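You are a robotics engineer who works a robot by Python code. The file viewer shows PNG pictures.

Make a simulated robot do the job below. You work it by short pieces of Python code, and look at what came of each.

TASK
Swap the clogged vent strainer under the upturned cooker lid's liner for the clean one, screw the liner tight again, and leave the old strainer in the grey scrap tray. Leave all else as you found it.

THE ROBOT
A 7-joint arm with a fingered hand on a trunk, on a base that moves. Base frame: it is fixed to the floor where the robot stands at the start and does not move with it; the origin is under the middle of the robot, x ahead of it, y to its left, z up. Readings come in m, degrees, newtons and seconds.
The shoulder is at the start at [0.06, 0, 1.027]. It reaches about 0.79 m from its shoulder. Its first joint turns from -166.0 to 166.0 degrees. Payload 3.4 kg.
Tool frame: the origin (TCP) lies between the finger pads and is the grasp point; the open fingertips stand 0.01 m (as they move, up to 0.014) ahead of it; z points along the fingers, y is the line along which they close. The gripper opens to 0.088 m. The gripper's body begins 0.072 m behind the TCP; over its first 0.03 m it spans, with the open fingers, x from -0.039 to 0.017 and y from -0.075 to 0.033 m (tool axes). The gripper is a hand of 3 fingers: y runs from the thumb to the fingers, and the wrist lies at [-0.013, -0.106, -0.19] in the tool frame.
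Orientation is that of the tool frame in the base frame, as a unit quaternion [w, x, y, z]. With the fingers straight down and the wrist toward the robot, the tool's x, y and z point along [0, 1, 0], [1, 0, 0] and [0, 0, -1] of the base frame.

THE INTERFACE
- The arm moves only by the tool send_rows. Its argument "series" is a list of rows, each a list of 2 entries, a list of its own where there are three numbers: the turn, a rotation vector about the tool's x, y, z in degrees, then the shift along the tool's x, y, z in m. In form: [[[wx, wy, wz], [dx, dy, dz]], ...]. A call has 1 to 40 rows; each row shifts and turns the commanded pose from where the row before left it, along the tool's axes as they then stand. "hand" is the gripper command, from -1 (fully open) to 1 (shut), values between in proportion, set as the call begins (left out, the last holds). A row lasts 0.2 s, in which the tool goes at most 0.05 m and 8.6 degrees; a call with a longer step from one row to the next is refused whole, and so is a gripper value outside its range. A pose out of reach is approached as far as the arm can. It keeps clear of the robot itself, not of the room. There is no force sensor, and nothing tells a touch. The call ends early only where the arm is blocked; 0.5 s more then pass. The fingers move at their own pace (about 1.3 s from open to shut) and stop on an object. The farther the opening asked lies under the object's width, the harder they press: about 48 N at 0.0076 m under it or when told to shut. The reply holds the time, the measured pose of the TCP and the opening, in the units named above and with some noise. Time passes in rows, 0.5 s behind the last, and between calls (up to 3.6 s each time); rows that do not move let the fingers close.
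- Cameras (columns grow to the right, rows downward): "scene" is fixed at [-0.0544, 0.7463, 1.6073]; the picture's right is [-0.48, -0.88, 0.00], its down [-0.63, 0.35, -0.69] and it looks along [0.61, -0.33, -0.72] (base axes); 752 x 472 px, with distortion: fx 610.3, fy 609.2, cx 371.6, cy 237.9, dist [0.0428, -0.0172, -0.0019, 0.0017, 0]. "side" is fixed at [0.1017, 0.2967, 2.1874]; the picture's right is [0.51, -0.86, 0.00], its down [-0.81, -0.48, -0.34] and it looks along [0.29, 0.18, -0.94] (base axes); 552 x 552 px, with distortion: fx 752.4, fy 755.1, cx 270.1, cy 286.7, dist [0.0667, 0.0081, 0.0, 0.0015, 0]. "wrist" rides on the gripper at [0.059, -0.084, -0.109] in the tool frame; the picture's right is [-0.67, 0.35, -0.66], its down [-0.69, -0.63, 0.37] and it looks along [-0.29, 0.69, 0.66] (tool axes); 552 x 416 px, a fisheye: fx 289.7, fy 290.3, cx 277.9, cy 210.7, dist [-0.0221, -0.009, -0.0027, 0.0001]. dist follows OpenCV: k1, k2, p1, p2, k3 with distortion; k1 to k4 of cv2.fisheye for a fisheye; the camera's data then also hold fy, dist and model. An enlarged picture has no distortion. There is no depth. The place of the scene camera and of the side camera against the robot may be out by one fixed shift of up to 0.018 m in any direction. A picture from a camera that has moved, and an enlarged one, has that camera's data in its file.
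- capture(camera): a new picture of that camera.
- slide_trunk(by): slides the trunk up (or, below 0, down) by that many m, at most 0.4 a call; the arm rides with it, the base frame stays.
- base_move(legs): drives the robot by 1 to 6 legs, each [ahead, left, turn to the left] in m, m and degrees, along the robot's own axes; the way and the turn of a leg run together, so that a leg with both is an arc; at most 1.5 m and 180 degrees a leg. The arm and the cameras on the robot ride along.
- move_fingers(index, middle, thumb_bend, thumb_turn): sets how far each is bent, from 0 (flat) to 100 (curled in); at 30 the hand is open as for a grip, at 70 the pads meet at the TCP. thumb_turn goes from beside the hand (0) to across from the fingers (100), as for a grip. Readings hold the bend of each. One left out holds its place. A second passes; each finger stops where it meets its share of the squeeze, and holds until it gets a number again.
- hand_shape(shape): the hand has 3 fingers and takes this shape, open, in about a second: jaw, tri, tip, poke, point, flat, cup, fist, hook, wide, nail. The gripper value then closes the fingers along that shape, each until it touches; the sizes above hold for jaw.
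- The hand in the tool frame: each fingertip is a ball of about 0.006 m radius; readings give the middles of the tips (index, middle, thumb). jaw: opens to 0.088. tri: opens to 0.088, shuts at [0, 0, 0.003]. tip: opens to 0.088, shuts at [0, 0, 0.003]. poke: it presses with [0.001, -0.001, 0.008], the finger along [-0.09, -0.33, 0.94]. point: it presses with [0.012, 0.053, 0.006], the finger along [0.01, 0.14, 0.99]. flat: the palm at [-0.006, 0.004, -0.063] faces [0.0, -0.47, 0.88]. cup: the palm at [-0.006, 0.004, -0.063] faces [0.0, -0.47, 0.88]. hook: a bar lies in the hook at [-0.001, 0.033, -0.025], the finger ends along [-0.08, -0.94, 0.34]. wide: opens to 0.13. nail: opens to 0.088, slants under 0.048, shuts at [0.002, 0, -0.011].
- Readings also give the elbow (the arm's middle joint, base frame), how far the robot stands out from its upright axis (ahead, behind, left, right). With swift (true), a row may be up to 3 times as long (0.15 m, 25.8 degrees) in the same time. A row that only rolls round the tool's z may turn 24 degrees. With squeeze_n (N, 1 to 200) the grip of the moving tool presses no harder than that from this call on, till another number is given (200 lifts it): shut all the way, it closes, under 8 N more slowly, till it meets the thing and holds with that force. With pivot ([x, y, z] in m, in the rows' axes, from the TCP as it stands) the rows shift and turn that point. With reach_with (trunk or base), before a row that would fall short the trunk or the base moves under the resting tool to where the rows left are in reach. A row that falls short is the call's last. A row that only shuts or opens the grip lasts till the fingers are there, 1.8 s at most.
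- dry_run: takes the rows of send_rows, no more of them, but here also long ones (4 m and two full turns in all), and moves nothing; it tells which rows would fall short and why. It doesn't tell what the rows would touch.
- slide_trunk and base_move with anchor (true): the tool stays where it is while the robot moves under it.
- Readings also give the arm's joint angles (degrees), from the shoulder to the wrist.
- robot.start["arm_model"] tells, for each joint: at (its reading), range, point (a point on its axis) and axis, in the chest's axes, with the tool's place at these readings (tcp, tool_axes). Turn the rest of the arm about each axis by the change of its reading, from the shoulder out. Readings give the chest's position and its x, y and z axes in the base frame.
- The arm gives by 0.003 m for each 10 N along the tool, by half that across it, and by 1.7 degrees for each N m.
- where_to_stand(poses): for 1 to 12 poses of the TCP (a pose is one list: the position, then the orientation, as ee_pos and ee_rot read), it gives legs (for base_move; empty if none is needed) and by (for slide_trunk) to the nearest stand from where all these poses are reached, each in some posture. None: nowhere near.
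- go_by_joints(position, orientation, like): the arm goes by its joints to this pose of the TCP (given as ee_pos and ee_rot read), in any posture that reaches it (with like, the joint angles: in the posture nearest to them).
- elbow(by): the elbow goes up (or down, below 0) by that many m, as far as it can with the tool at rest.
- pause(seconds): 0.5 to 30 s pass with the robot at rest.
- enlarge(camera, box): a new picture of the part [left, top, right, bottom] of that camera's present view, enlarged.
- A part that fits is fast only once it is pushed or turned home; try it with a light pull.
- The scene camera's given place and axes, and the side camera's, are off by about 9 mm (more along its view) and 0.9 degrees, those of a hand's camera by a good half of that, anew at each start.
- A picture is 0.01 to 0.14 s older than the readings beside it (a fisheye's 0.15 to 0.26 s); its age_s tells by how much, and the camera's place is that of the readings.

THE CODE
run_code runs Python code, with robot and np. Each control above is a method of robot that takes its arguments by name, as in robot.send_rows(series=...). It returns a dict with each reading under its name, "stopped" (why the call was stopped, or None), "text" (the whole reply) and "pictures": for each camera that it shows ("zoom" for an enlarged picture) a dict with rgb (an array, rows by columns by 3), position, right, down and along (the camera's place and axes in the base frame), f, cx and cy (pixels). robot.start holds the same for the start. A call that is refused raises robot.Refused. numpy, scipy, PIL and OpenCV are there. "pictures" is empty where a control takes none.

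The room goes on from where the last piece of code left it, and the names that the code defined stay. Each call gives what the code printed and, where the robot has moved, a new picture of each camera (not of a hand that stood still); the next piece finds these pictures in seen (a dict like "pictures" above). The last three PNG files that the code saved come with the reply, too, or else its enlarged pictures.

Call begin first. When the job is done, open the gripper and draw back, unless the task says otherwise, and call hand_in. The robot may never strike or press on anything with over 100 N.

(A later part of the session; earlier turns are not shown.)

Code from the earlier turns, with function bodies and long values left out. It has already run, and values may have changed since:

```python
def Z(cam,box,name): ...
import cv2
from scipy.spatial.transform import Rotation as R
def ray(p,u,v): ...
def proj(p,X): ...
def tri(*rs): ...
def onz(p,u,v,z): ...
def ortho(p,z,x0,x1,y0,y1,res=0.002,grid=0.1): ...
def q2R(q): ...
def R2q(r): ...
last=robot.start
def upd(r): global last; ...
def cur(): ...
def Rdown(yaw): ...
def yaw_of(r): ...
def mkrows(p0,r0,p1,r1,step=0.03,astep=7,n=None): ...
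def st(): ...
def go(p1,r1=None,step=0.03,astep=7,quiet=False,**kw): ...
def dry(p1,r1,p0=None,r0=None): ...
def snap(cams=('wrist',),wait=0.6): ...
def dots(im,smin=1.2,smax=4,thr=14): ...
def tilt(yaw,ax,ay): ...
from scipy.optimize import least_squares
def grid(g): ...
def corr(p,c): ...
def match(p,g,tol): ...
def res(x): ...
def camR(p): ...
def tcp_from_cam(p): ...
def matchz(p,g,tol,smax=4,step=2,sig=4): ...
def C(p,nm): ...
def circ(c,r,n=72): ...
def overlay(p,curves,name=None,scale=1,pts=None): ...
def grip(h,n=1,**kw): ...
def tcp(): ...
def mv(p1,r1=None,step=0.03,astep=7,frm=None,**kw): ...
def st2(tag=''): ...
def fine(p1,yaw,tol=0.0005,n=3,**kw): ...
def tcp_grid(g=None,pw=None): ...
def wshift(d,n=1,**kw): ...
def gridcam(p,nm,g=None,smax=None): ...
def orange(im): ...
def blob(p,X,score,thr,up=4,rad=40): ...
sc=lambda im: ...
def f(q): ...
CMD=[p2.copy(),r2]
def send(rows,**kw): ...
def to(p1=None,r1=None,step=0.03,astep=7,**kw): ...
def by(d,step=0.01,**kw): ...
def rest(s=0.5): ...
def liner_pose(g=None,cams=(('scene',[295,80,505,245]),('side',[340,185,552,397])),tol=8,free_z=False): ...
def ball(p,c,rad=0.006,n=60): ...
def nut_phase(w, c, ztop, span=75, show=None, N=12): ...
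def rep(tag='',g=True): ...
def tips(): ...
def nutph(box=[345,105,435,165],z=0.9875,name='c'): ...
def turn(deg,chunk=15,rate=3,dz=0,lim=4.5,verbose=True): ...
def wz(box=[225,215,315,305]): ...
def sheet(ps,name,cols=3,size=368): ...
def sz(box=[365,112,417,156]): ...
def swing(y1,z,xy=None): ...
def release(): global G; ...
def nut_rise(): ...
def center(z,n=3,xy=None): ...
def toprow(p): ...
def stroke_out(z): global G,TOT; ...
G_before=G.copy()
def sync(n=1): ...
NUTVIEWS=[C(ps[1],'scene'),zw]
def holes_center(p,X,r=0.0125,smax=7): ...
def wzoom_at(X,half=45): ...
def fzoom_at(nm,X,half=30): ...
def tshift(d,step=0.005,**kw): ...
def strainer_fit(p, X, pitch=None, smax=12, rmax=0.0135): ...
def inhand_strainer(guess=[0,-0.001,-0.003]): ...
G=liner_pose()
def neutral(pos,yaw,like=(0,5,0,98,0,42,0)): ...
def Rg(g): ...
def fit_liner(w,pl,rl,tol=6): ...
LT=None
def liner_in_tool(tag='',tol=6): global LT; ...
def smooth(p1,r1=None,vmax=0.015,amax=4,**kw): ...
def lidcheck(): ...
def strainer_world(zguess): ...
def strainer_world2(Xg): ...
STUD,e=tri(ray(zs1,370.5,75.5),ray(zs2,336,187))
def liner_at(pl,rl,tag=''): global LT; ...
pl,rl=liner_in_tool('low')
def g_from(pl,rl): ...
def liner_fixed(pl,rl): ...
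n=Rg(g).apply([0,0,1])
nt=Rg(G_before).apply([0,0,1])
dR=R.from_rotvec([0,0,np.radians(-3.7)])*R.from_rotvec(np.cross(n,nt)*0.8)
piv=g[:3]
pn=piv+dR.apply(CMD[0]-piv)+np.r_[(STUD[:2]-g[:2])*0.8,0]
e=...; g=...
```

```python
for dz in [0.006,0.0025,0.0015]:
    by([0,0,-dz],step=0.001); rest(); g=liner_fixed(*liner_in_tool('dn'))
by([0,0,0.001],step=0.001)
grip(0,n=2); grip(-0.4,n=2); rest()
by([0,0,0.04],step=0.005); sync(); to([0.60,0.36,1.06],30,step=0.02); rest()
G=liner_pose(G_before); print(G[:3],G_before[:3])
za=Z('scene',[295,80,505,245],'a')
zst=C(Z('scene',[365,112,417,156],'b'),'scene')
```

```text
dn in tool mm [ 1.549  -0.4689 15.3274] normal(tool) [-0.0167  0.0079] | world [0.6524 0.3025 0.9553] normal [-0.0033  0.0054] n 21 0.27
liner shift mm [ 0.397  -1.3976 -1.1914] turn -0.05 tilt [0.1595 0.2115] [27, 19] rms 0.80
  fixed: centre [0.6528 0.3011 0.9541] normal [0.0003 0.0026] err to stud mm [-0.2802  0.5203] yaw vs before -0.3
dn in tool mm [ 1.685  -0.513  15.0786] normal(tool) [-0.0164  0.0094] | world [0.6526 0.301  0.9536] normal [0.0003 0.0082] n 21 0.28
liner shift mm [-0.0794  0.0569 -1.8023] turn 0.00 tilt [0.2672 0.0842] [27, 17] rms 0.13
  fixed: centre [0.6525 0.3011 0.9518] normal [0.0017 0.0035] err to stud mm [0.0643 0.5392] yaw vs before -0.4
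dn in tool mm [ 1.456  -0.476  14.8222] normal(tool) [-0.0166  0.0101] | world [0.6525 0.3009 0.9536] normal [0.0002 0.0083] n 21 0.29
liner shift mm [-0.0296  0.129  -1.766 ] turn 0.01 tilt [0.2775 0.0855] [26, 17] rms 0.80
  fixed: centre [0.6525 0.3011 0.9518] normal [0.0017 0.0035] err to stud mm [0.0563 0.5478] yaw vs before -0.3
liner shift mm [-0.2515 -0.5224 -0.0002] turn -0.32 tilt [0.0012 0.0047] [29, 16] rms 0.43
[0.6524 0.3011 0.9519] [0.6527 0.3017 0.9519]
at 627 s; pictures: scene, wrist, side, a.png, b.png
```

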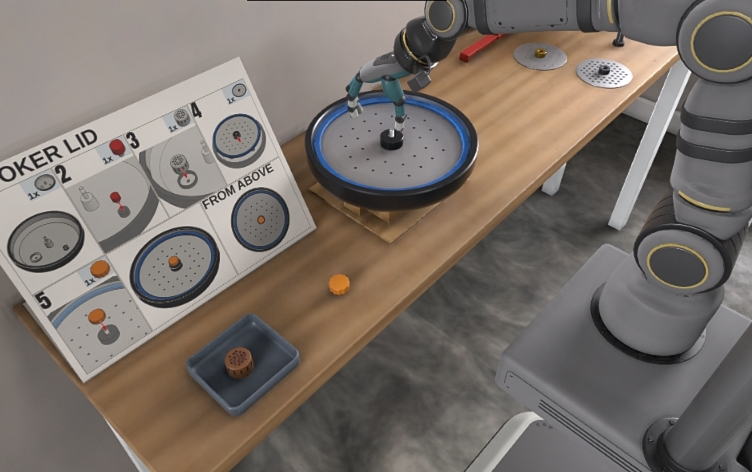

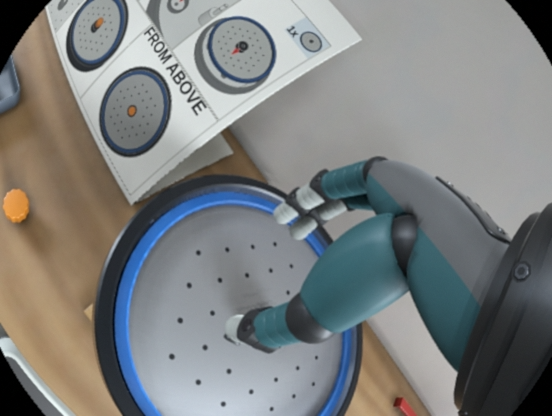

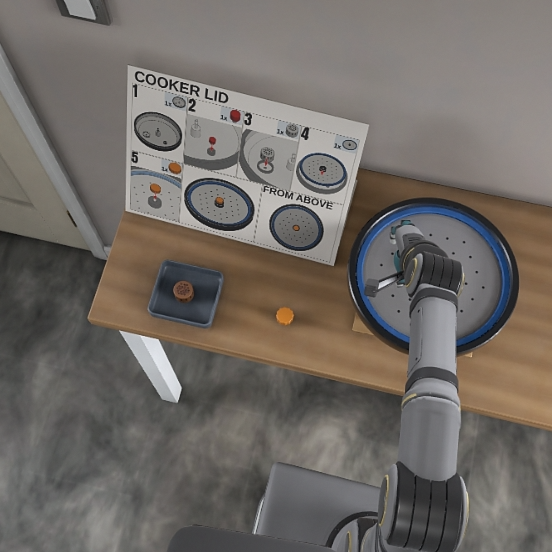

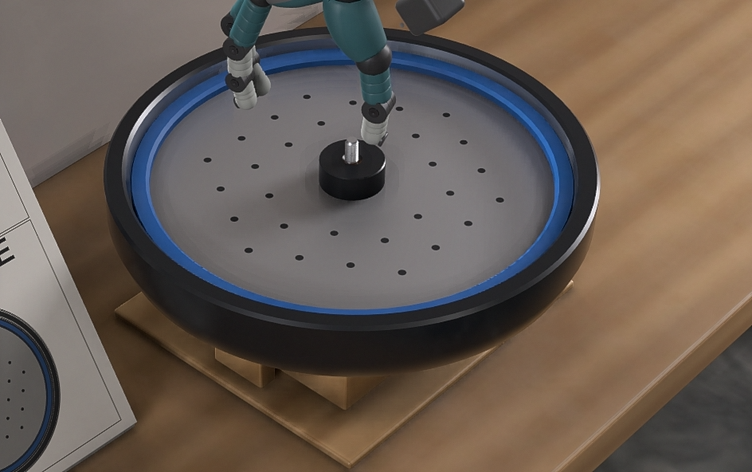

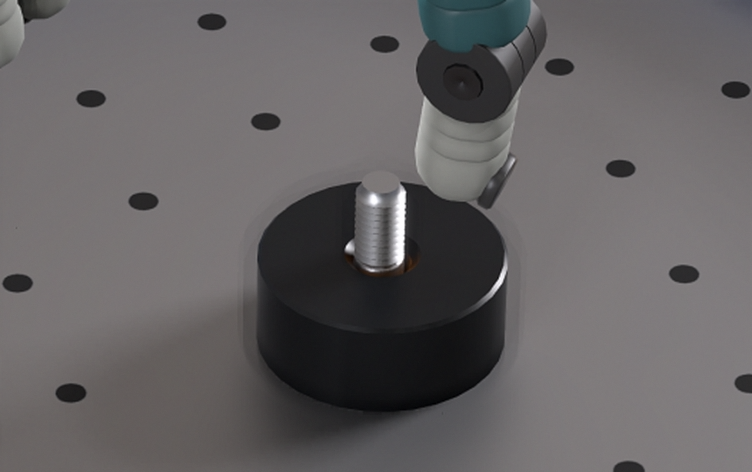

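```python
print('stud now',onz(zst,380.5,183,0.9819))
def nut_pts(q,n=96):
    # q: x,y,ztop,rx,ry,phase
    a=np.linspace(0,2*np.pi,n,endpoint=False); r=0.01545+0.0005*np.cos(12*(a-q[5]))
    P=np.r_[np.c_[(r-0.0003)*np.cos(a),(r-0.0003)*np.sin(a),np.zeros(n)],np.c_[r*np.cos(a),r*np.sin(a),np.full(n,-0.0006)],np.c_[r*np.cos(a),r*np.sin(a),np.full(n,-0.0122)]]
    return R.from_rotvec([q[3],q[4],0]).apply(P)+q[:3]
ang=np.linspace(0,2*np.pi,72,endpoint=False); DIRS=np.c_[np.cos(ang),np.sin(ang)]
def omask(im):
    f=im.astype(float); return ((f[...,0]-f[...,2])/(f[...,0]+f[...,2]+10)>0.50)&(f[...,0]>70)
def support(p,X):
    m=omask(p['rgb']).astype(np.uint8); m=cv2.morphologyEx(m,cv2.MORPH_OPEN,np.ones((3,3)))
    u=proj(p,nut_pts(np.r_[X,0,0,0])); lim=np.zeros_like(m); cv2.fillConvexPoly(lim,cv2.convexHull(((u-u.mean(0))*1.3+u.mean(0)).astype(np.int32)),1)
    m*=lim; n,lab,stt,cen=cv2.connectedComponentsWithStats(m); k=1+np.argmax(stt[1:,4]); ys,xs=np.nonzero(lab==k)
    b=np.c_[xs,ys]; return (b@DIRS.T).max(0)+0.5
def nut_fit(views,X,tiltprior=0.05,show=None):
    ob=[(p,support(p,X),np.linalg.norm(p['position']-X)/p['f']*1000) for p in views]
    def f(q): 
        P=nut_pts(q); return np.r_[np.concatenate([((proj(p,P)@DIRS.T).max(0)-s)*k for p,s,k in ob]),q[3:5]/tiltprior*0.1]
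    best=None
    for ph in np.radians([0,10,20]):
        s=least_squares(f,np.r_[X,0,0,ph],loss='soft_l1',f_scale=0.15,x_scale=[.001]*3+[.05]*3)
        s=least_squares(f,s.x,loss='cauchy',f_scale=0.12,x_scale=[.001]*3+[.05]*3)
        if best is None or s.cost<best.cost: best=s
    q=best.x; ax=R.from_rotvec([q[3],q[4],0]).apply([0,0,1])
    print('nut top',q[:3],'axis',ax[:2],'phase %.1f'%(np.degrees(q[5])%30),'med err',np.round(np.median(np.abs(best.fun[:-2].reshape(len(ob),-1)),axis=1),2))
    if show: sheet([overlay(p,[nut_pts(q)[:96],nut_pts(q)[192:]],None,1) for p in views],show,cols=len(views),size=min(552,1380//len(views)))
    return q,ax
X0=np.array([0.478,0.498,0.8755])
sync(); grip(-0.15); to([0.478,0.498,1.04],45,step=0.025); rest(); sync(); to([0.478,0.498,0.92],45,step=0.012); rest()
zr=wzoom_at(X0,40)
q,ax=nut_fit([NUTVIEWS[0],NUTVIEWS[2]],X0,tiltprior=0.002)
q2,ax=nut_fit([C(zr,'wrist')],q[:3],tiltprior=0.002,show='a'); p,r=tcp_from_cam(zr); print('in tool',r.inv().apply(q2[:3]-p),r.inv().apply(q[:3]-p))
```

```text
stud now [0.6524 0.3018 0.9819]
nut top [0.4767 0.5008 0.8739] axis [-0.0006  0.0192] phase 1.9 med err [0.13 0.09]
nut top [0.4783 0.4959 0.8777] axis [-0.0001 -0.    ] phase 2.7 med err [0.05]
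in tool [ 0.0017 -0.0018  0.0412] [0.0063 0.0006 0.0449]
at 635 s; pictures: scene, wrist, side, a.png
```

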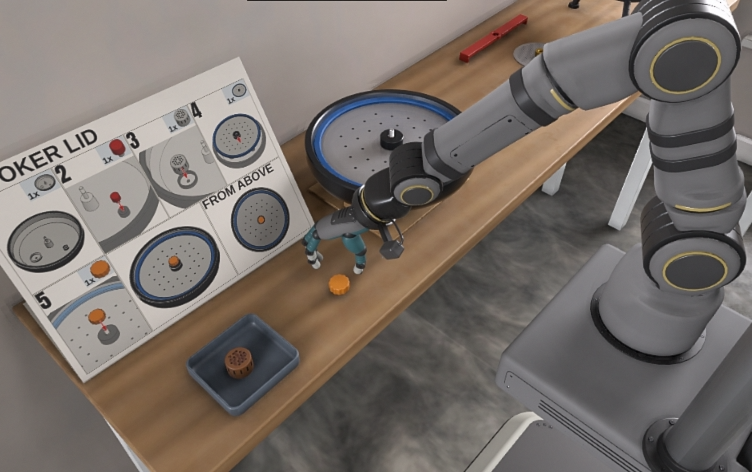

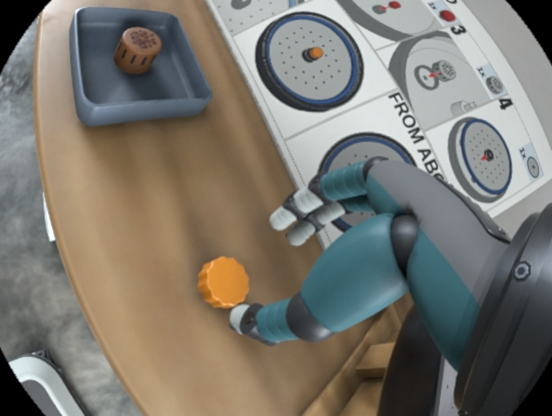

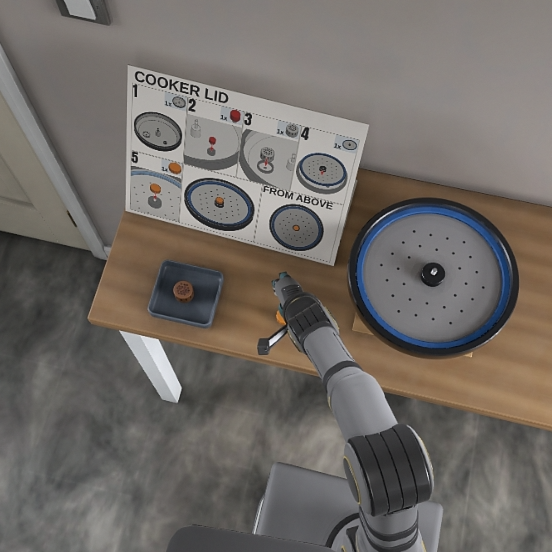

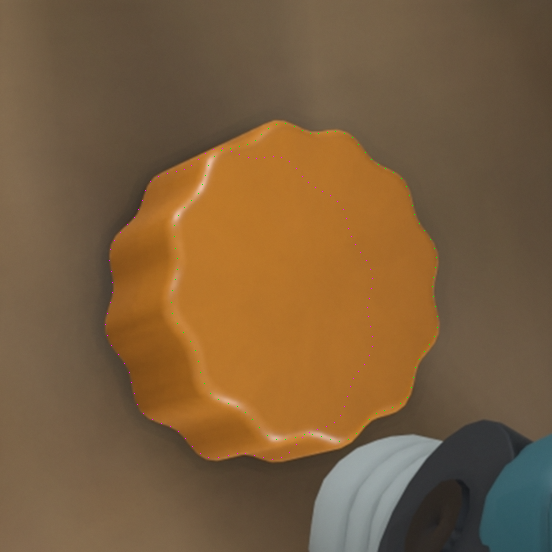

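```python
def nut_inhand(tag='',show=None,guess=[0,0,-0.002]):
    zr=wz([215,205,325,315]); w=C(zr,'wrist'); p,r=tcp_from_cam(zr)
    q,ax=nut_fit([w],p+r.apply(guess),tiltprior=0.2,show=show)
    print(tag,'   in tool mm',r.inv().apply(q[:3]-p)*1000,'axis',r.inv().apply(-ax)[:2]); return zr
tshift([0.0007,-0.0003,0.0445],step=0.005); rest(); rep(g=False)
p0=nut_inhand('open')
grip(1,n=3,squeeze_n=8); rest(); print(tips()); p1=nut_inhand('closed'); s1=fzoom_at('scene',X0,20)
by([0,0,0.02],step=0.003); rest(); print(tips()); p2=nut_inhand('lifted'); s2=fzoom_at('scene',X0+[0,0,0.02],20)
sheet([p0,p1,p2],'a',cols=3,size=440); sheet([s1,s2],'b',cols=2,size=560)
```

```text
t637 cmd [0.4773 0.4983 0.8755] 45.0 meas [0.4784 0.4973 0.8761] yaw 45.2 z[ 0.0072 -0.0029] w 0.0508
nut top [0.4772 0.4961 0.8791] axis [0.0074 0.0084] phase 2.0 med err [0.03]
open    in tool mm [ 0.2715 -1.7564 -3.3485] axis [ 0.0066 -0.0142]
[[6.9, 15.4, 4.2], [-6.8, 17.1, 3.7], [0.8, -20.2, 2.3]]
nut top [0.4796 0.4966 0.8762] axis [-0.0417  0.0262] phase 0.2 med err [0.12]
closed    in tool mm [-1.1014  0.2004 -0.3674] axis [-0.0409  0.0075]
[[6.9, 15.4, 4.2], [-6.8, 17.1, 3.7], [0.8, -20.2, 2.3]]
nut top [0.4797 0.4962 0.8964] axis [-0.0394  0.0242] phase 0.2 med err [0.12]
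lifted    in tool mm [-1.1301  0.1926 -0.2795] axis [-0.0395  0.0071]
at 642 s; pictures: scene, wrist, side, a.png, b.png
```

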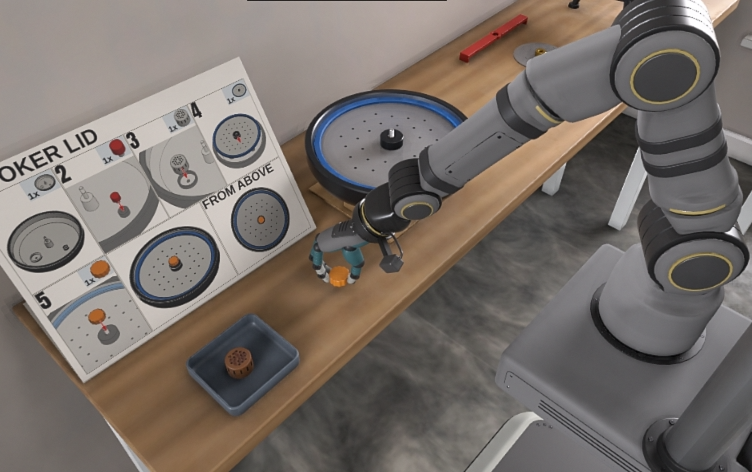

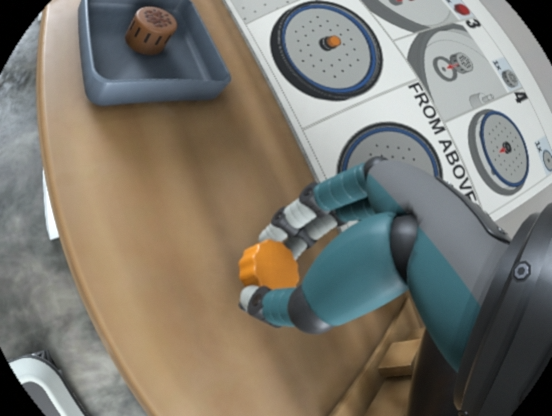

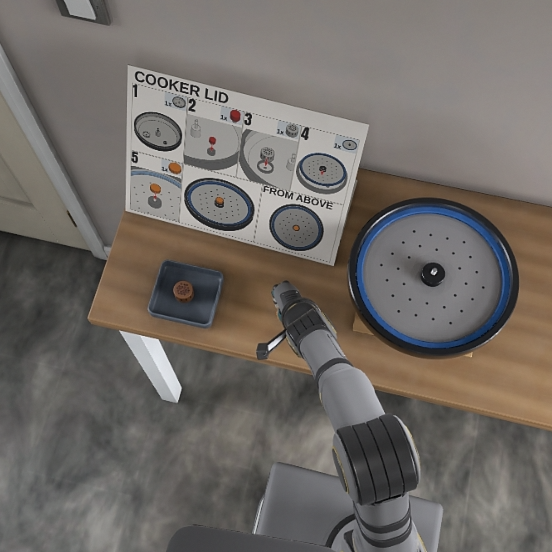

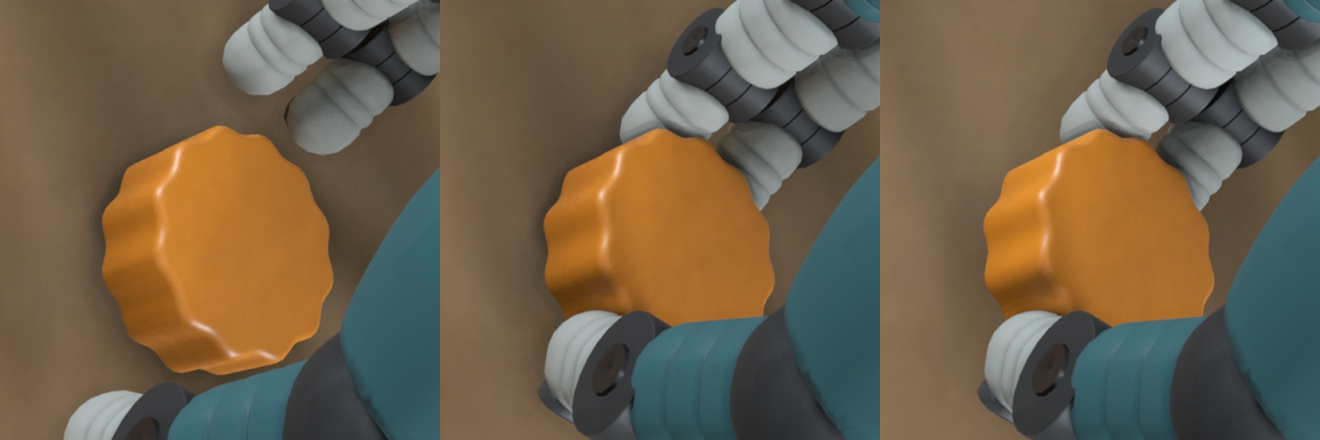

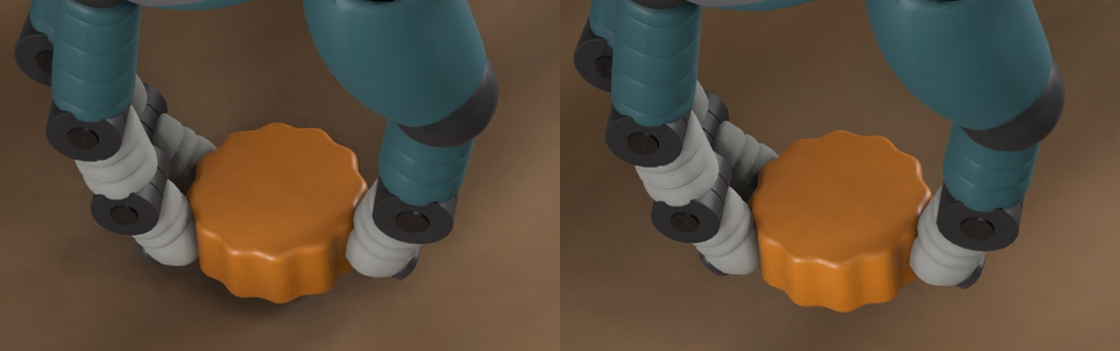

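```python
STUD=np.array([0.6525,0.3017,0.9819])
sync(); smooth([0.48,0.49,1.05],45,vmax=0.02); smooth([STUD[0],STUD[1],1.05],60,vmax=0.02); rest(); sync()
smooth([STUD[0],STUD[1],1.007],60,vmax=0.006); rest(); rep(); print(last['joint angles'],last['elbow'])
def wrist_true(box=[215,205,325,315]):
    pw=robot.capture(camera='wrist')['pictures']['wrist']; w=gridcam(pw,'wrist')
    z=dict(robot.enlarge(camera='wrist',box=box)['pictures']['zoom'])
    for k in('position','right','down','along'): z[k]=w[k]
    return z
def nut_world(X,show='a'):
    v=[fzoom_at('scene',X-[0,0,0.012],22),fzoom_at('side',X-[0,0,0.006],20),wrist_true()]
    q,ax=nut_fit(v,X,tiltprior=0.2,show=None)
    b=q[:3]-0.019*ax; print('   collar centre',b,'err to stud mm',(STUD[:2]-b[:2])*1000)
    if show: sheet([overlay(p,[nut_pts(q)[:96],nut_pts(q)[192:],circ(STUD,0.003,30)],None,1) for p in v],show,cols=3,size=460)
    return q,ax,b,v
q,ax,b,v=nut_world(np.array([*STUD[:2],1.008]))
```

```text
t654 cmd [0.6525 0.3017 1.007 ] 60.0 meas [0.6528 0.302  1.0073] grid [0.6531 0.3025 1.0064] n23 yaw 60.1 z[-0.0082  0.0047] w 0.0236
[9.6, 21.6, -3.2, 93.2, 42.0, 50.1, -78.2] [0.3156, 0.1767, 1.2964]
nut top [0.6524 0.3005 1.0092] axis [ 0.0019 -0.0141] phase 16.0 med err [0.17 0.33 2.06]
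   collar centre [0.6524 0.3007 0.9902] err to stud mm [0.1429 0.9711]
at 654 s; pictures: scene, wrist, side, a.png
```

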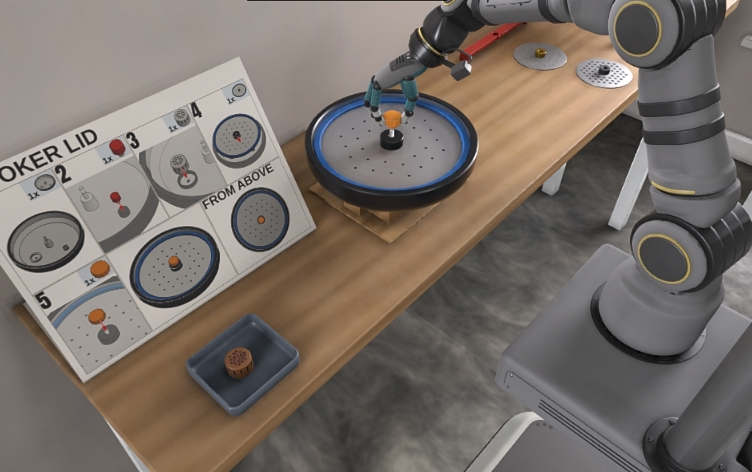

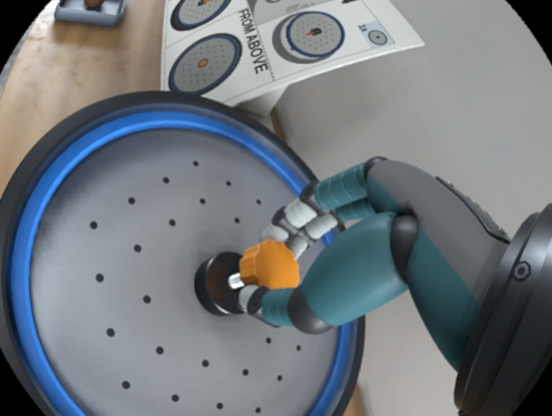

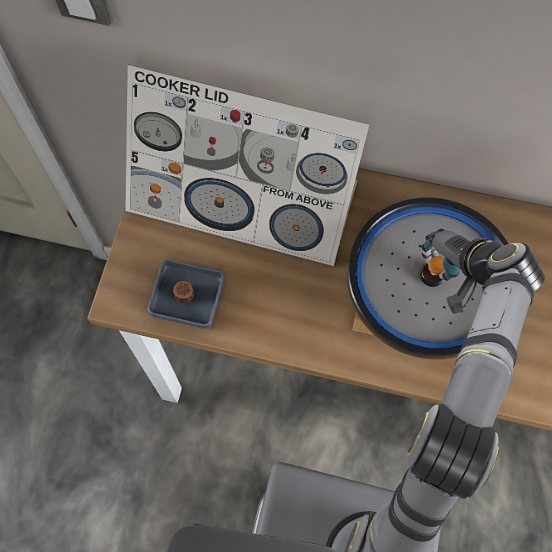

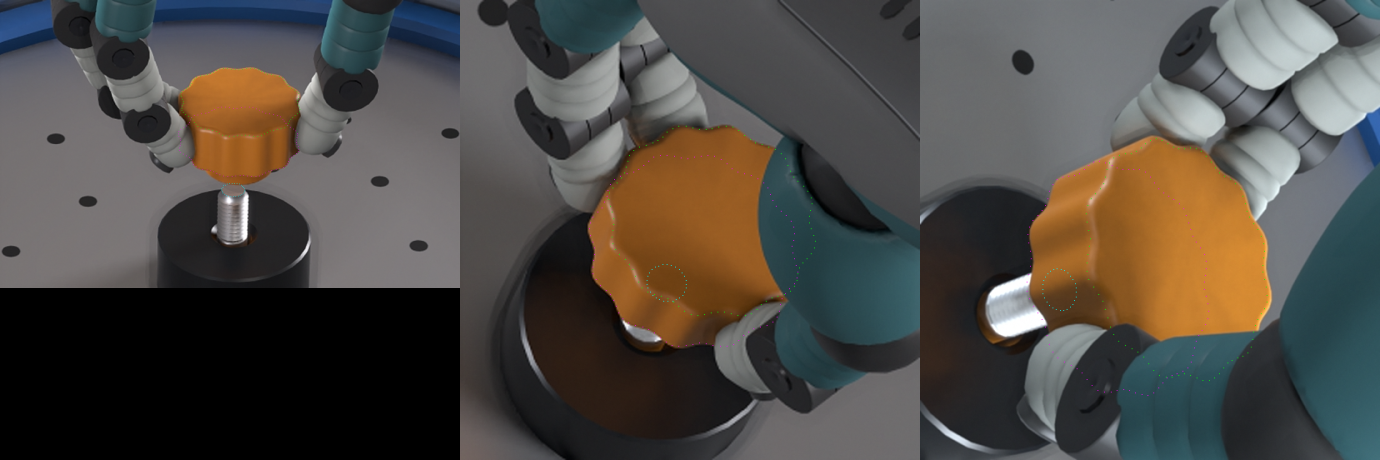

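```python
def omask(im):
    f=im.astype(float); return ((f[...,0]-f[...,2])/(f[...,0]+f[...,2]+10)>0.47)&(f[...,0]>85)
by([0,0.0007,-0.0055],step=0.001); rest(); q,ax,b,v=nut_world(q[:3]-[0,0,0.0055],show='a')
e=STUD[:2]-b[:2]
if np.linalg.norm(e)>0.0006:
    by([*(e*0.6),0],step=0.001); rest(); q,ax,b,v=nut_world(q[:3],show='a'); e=STUD[:2]-b[:2]
if np.linalg.norm(e)<0.001:
    by([0,0,-0.006],step=0.001); rest(); q,ax,b,v=nut_world(q[:3]-[0,0,0.006],show='b'); print(tips())
```

```text
nut top [0.6531 0.3008 1.0033] axis [-0.0002 -0.0153] phase 16.6 med err [0.13 0.34 0.28]
   collar centre [0.6531 0.3011 0.9843] err to stud mm [-0.6463  0.6377]
nut top [0.6521 0.3009 1.0033] axis [-0.109  -0.0618] phase 17.7 med err [0.58 0.19 0.57]
   collar centre [0.6541 0.3021 0.9845] err to stud mm [-1.6226 -0.3663]
at 656 s; pictures: scene, wrist, side, a.png
```

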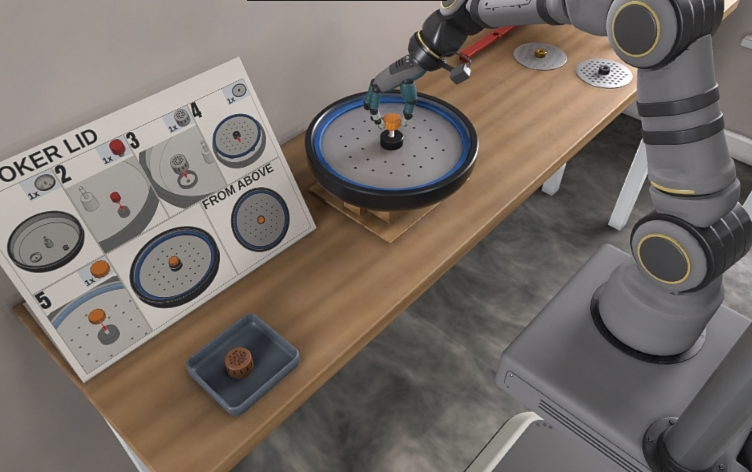

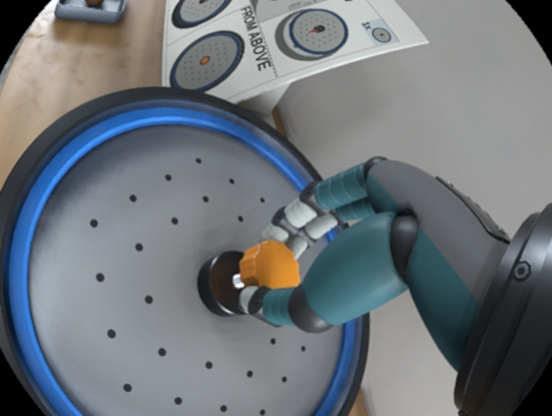

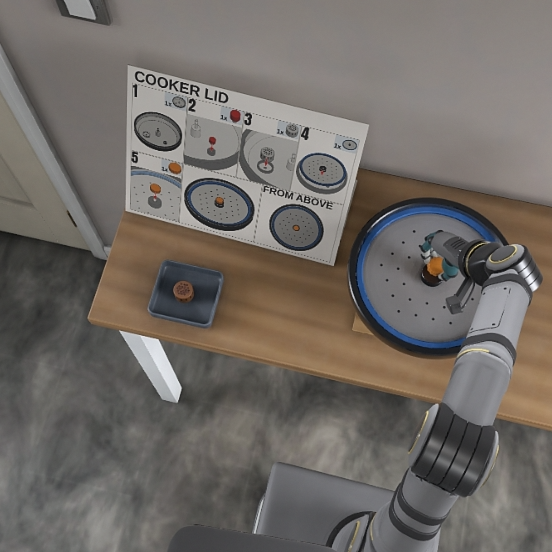

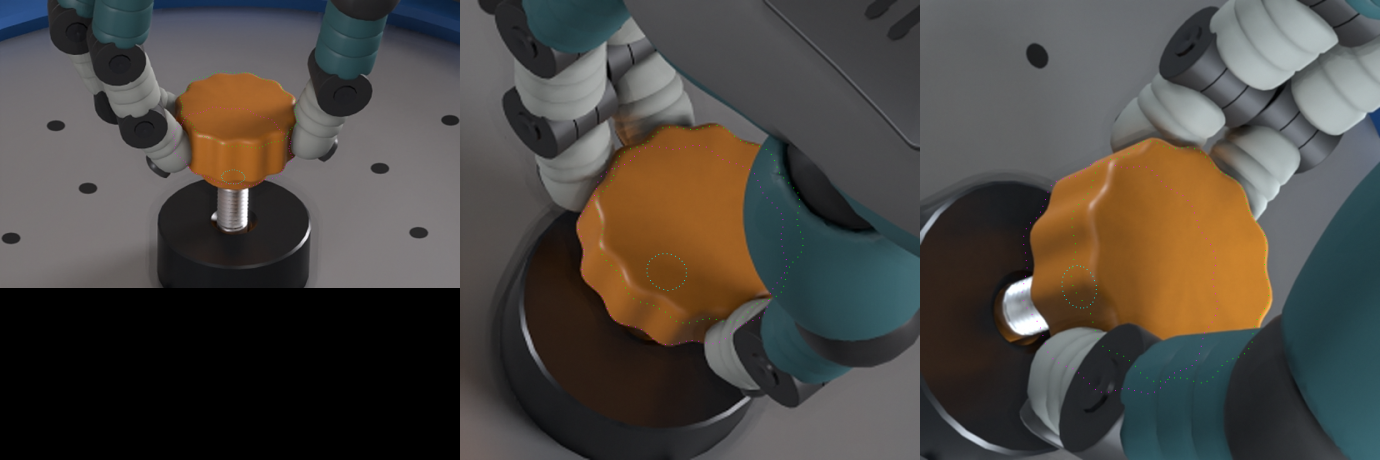

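```python
def omask(im):
    f=im.astype(float); return ((f[...,0]-f[...,2])/(f[...,0]+f[...,2]+10)>0.47)&(f[...,0]>72)
def nut_world(X,show='a',tp=0.004):
    v=[fzoom_at('scene',X-[0,0,0.012],22),fzoom_at('side',X-[0,0,0.006],20),wrist_true()]
    q,ax=nut_fit(v,X,tiltprior=tp,show=None)
    b=q[:3]-0.019*ax; print('   collar centre',b,'err to stud mm',(STUD[:2]-b[:2])*1000)
    if show: sheet([overlay(p,[nut_pts(q)[:96],nut_pts(q)[192:],circ(STUD,0.003,30)],None,1) for p in v],show,cols=3,size=460)
    return q,ax,b,v
q,ax,b,v=nut_world(np.array([0.6525,0.3013,1.0033]),show='a'); e=STUD[:2]-b[:2]
if np.linalg.norm(e)<0.001:
    by([*(e*0.3),-0.006],step=0.001); rest(); q,ax,b,v=nut_world(q[:3]-[0,0,0.006],show='b'); print(tips())
```

```text
nut top [0.652  0.3011 1.0032] axis [-0.1238 -0.0423] phase 17.6 med err [0.55 0.16 0.61]
   collar centre [0.6543 0.3019 0.9844] err to stud mm [-1.821  -0.1918]
at 656 s; pictures: a.png
```

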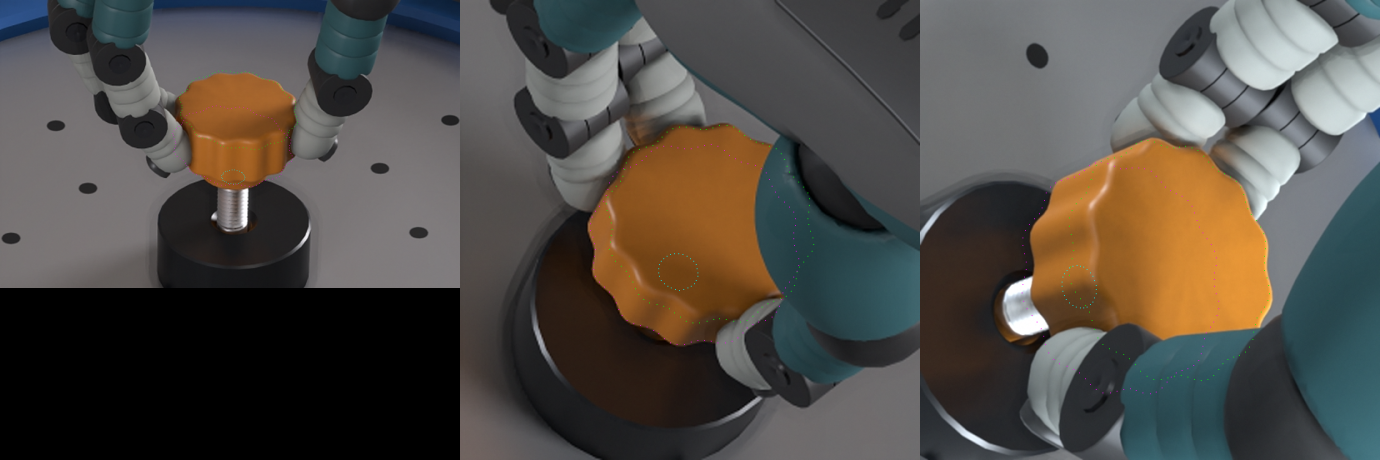

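```python
def nut_fit_fixed(views,X,tl=(0.014,0.001)):
    ob=[(p,support(p,X),np.linalg.norm(p['position']-X)/p['f']*1000) for p in views]
    full=lambda u: np.r_[u[:3],tl,u[3]]
    def f(u):
        P=nut_pts(full(u)); return np.concatenate([((proj(p,P)@DIRS.T).max(0)-s)*k for p,s,k in ob])
    best=None
    for ph in np.radians([0,10,20]):
        s=least_squares(f,np.r_[X,ph],loss='cauchy',f_scale=0.4,x_scale=[.001]*3+[.05])
        s=least_squares(f,s.x,loss='cauchy',f_scale=0.12,x_scale=[.001]*3+[.05])
        if best is None or s.cost<best.cost: best=s
    q=full(best.x); ax=R.from_rotvec([q[3],q[4],0]).apply([0,0,1])
    print('nut top',q[:3],'phase %.1f'%(np.degrees(q[5])%30),'med err',np.round(np.median(np.abs(best.fun.reshape(len(ob),-1)),axis=1),2)); return q,ax
def nut_world(X,show='a',tl=(0.014,0.001)):
    v=[fzoom_at('scene',X-[0,0,0.012],22),fzoom_at('side',X-[0,0,0.006],20),wrist_true()]
    q,ax=nut_fit_fixed(v,X,tl)
    b=q[:3]-0.019*ax; print('   collar centre',b,'err to stud mm',(STUD[:2]-b[:2])*1000)
    if show: sheet([overlay(p,[nut_pts(q)[:96],nut_pts(q)[192:]],None,1) for p in v],show,cols=3,size=460)
    return q,ax,b,v
q,ax,b,v=nut_world(np.array([0.6525,0.3013,1.0033]),show='a'); e=STUD[:2]-b[:2]
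if np.linalg.norm(e)<0.001:
    by([*(e*0.3),-0.006],step=0.001); rest(); q,ax,b,v=nut_world(q[:3]-[0,0,0.006],show='b'); print(tips())
```

```text
nut top [0.6527 0.3012 1.0034] phase 16.8 med err [0.32 0.19 0.71]
   collar centre [0.6527 0.3015 0.9844] err to stud mm [-0.2098  0.1976]
nut top [0.6528 0.3015 0.9971] phase 15.6 med err [0.24 0.23 0.33]
   collar centre [0.6528 0.3018 0.9781] err to stud mm [-0.2623 -0.0843]
[[6.6, 16.6, 4.3], [-8.1, 17.4, 3.0], [1.1, -19.4, 3.6]]
at 659 s; pictures: scene, wrist, side, a.png, b.png
```

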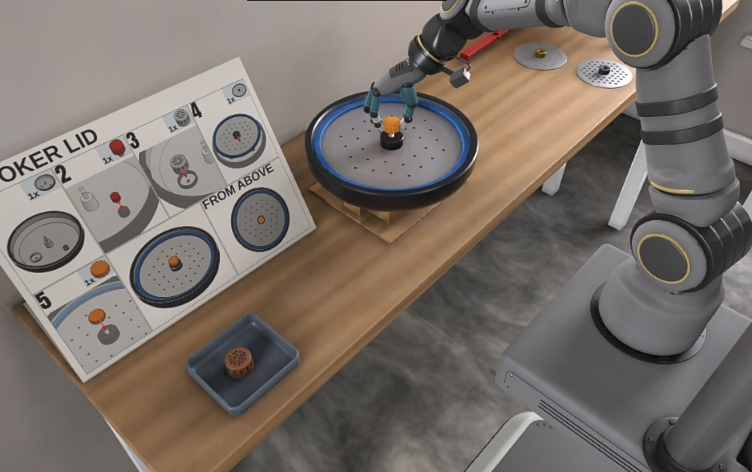

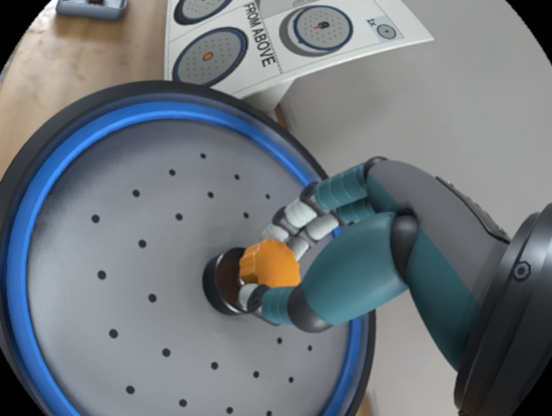

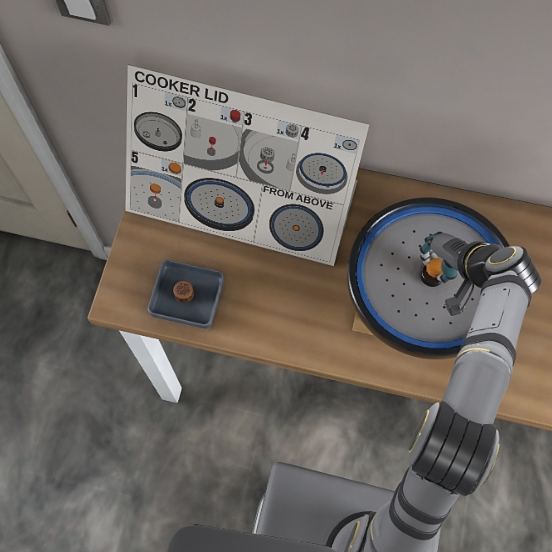

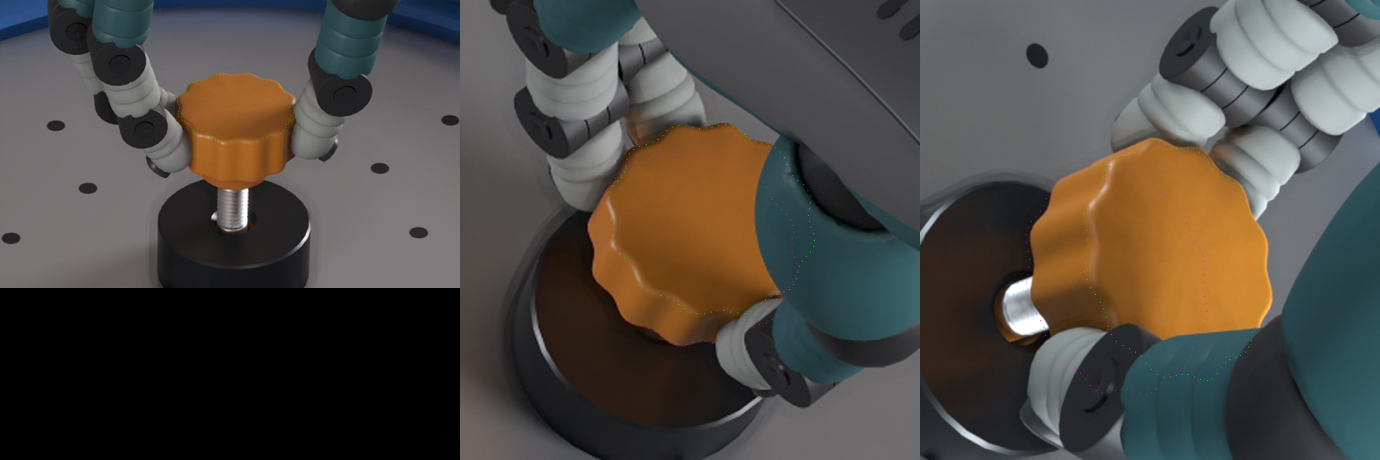

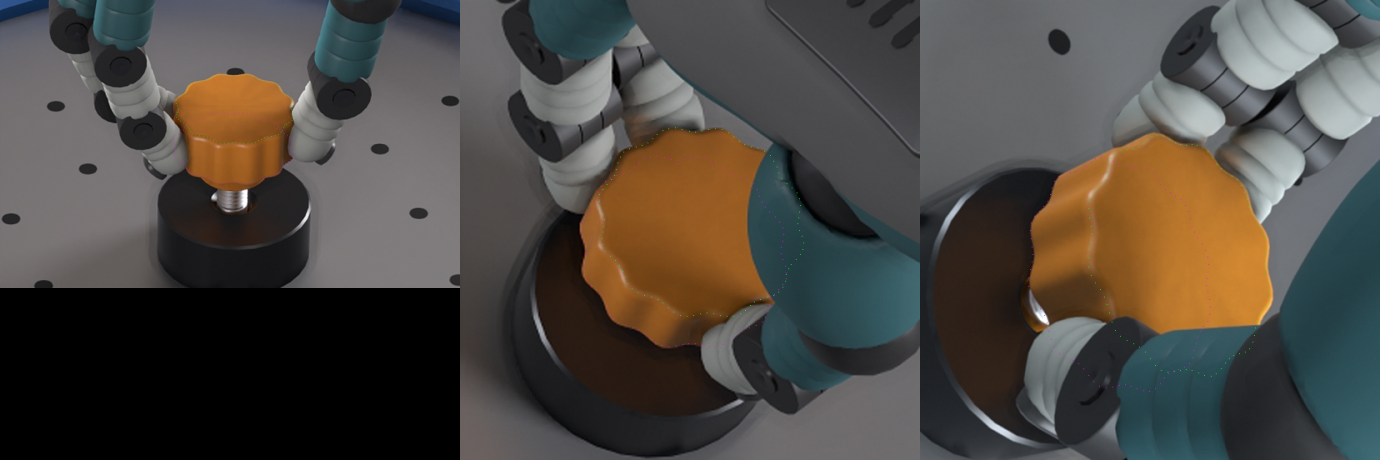

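```python
for dz in [0.003,0.002]:
    z0=q[2]; by([0,0,-dz],step=0.001); rest(); q,ax,b,v=nut_world(q[:3]-[0,0,dz*0.7],show='a',tl=(0,0)); print(tips(),cur()[0])
liner_pose()
```

```text
nut top [0.6527 0.3017 0.9925] phase 16.3 med err [0.15 0.13 0.33]
   collar centre [0.6527 0.3017 0.9735] err to stud mm [-0.2029 -0.0199]
[[6.8, 15.0, 3.4], [-8.1, 17.4, 3.0], [-0.3, -19.8, 2.4]] [0.6511 0.3041 0.9918]
nut top [0.6527 0.3017 0.9925] phase 16.6 med err [0.09 0.14 0.34]
   collar centre [0.6527 0.3017 0.9735] err to stud mm [-0.2241  0.0035]
[[7.2, 16.2, 3.6], [-8.1, 17.4, 3.0], [-0.3, -19.8, 2.4]] [0.651  0.3039 0.9912]
liner shift mm [ 0.0026 -0.0087 -0.0035] turn 0.00 tilt [-0.0072 -0.0001] [26, 19] rms 0.05
at 662 s; pictures: scene, wrist, side, a.png
```

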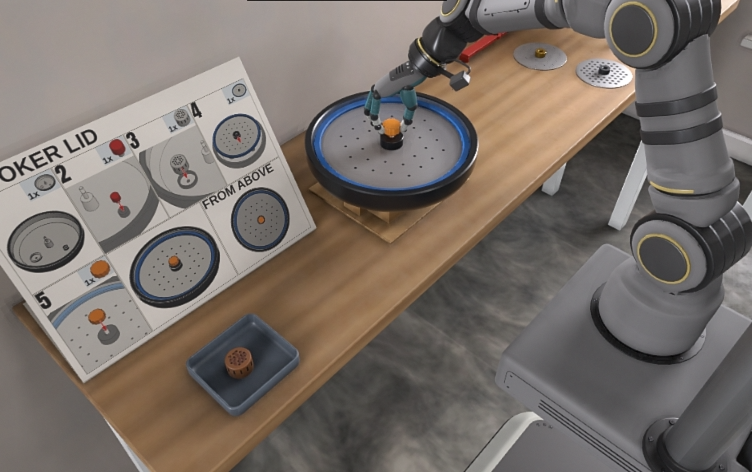

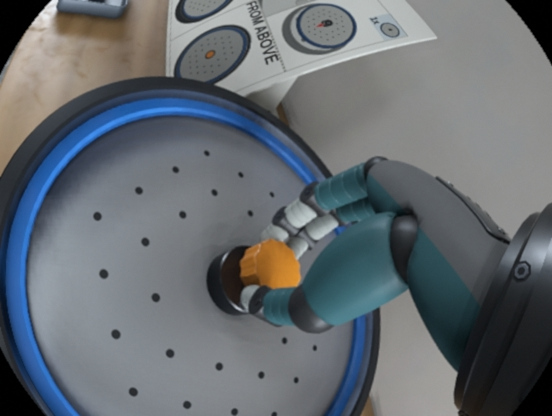

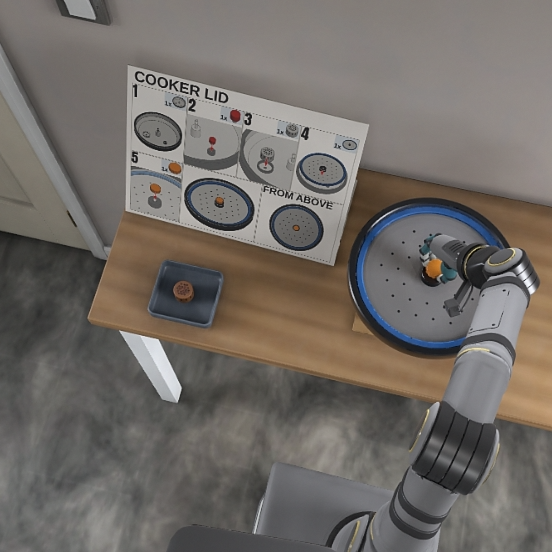

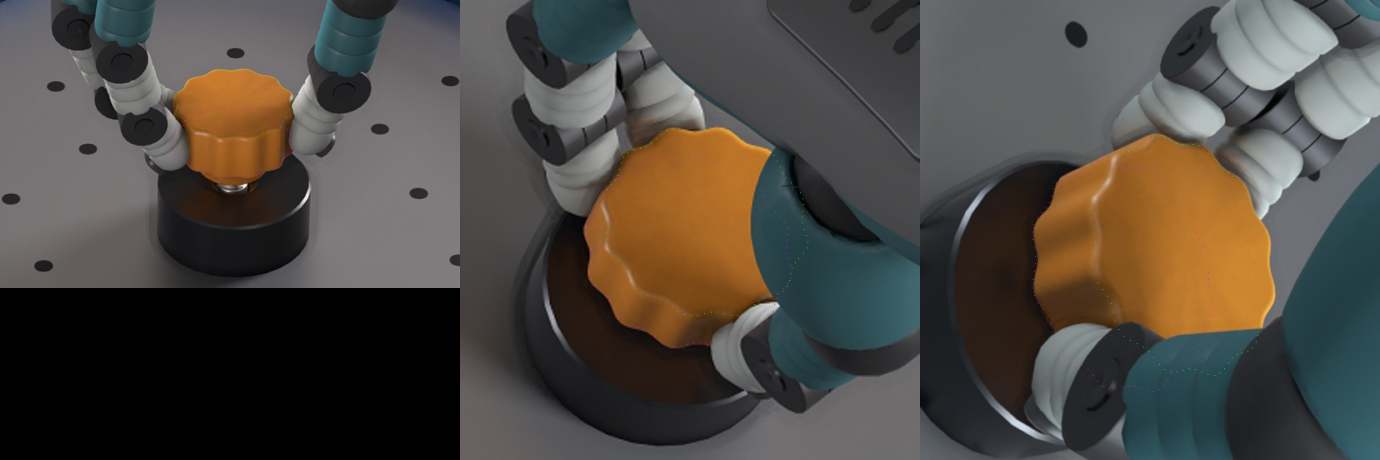

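```python
ps=[wz()]
grip(1,n=1,squeeze_n=10)
ok=turn(-110,chunk=37,rate=4,dz=-0.0006); ps.append(wz()); IN=110
G=liner_pose()
grip(-0.15,n=2); rest()
swing(95,0.991); rest(); G=liner_pose(); print(nut_rise(),IN)
sheet(ps,'a',cols=2,size=400); Z('scene',[365,112,417,156],'b');
```

```text
yaw 22.8 [0.6525 0.3043 0.9915] 0.0218 [[6.9, 16.1, 2.9], [-7.7, 17.4, 2.8], [0.2, -18.7, 3.0]]
yaw -13.8 [0.6524 0.304  0.9915] 0.0217 [[8.4, 16.2, 4.3], [-7.7, 17.4, 2.8], [1.4, -18.9, 3.2]]
yaw -50.1 [0.6524 0.3039 0.9913] 0.0217 [[8.4, 16.2, 4.3], [-7.7, 17.4, 2.8], [1.4, -18.9, 3.2]]
liner shift mm [-1.5932  0.4569 -0.0229] turn -0.32 tilt [ 0.0059 -0.0099] [28, 18] rms 0.37
liner shift mm [-0.0138  0.0057  0.0014] turn -0.02 tilt [-0.0008  0.0317] [25, 24] rms 0.72
top z 0.9923 phase 30.0 off [15.32    0.3664  0.6811] 110
at 678 s; pictures: scene, wrist, side, a.png, b.png
```

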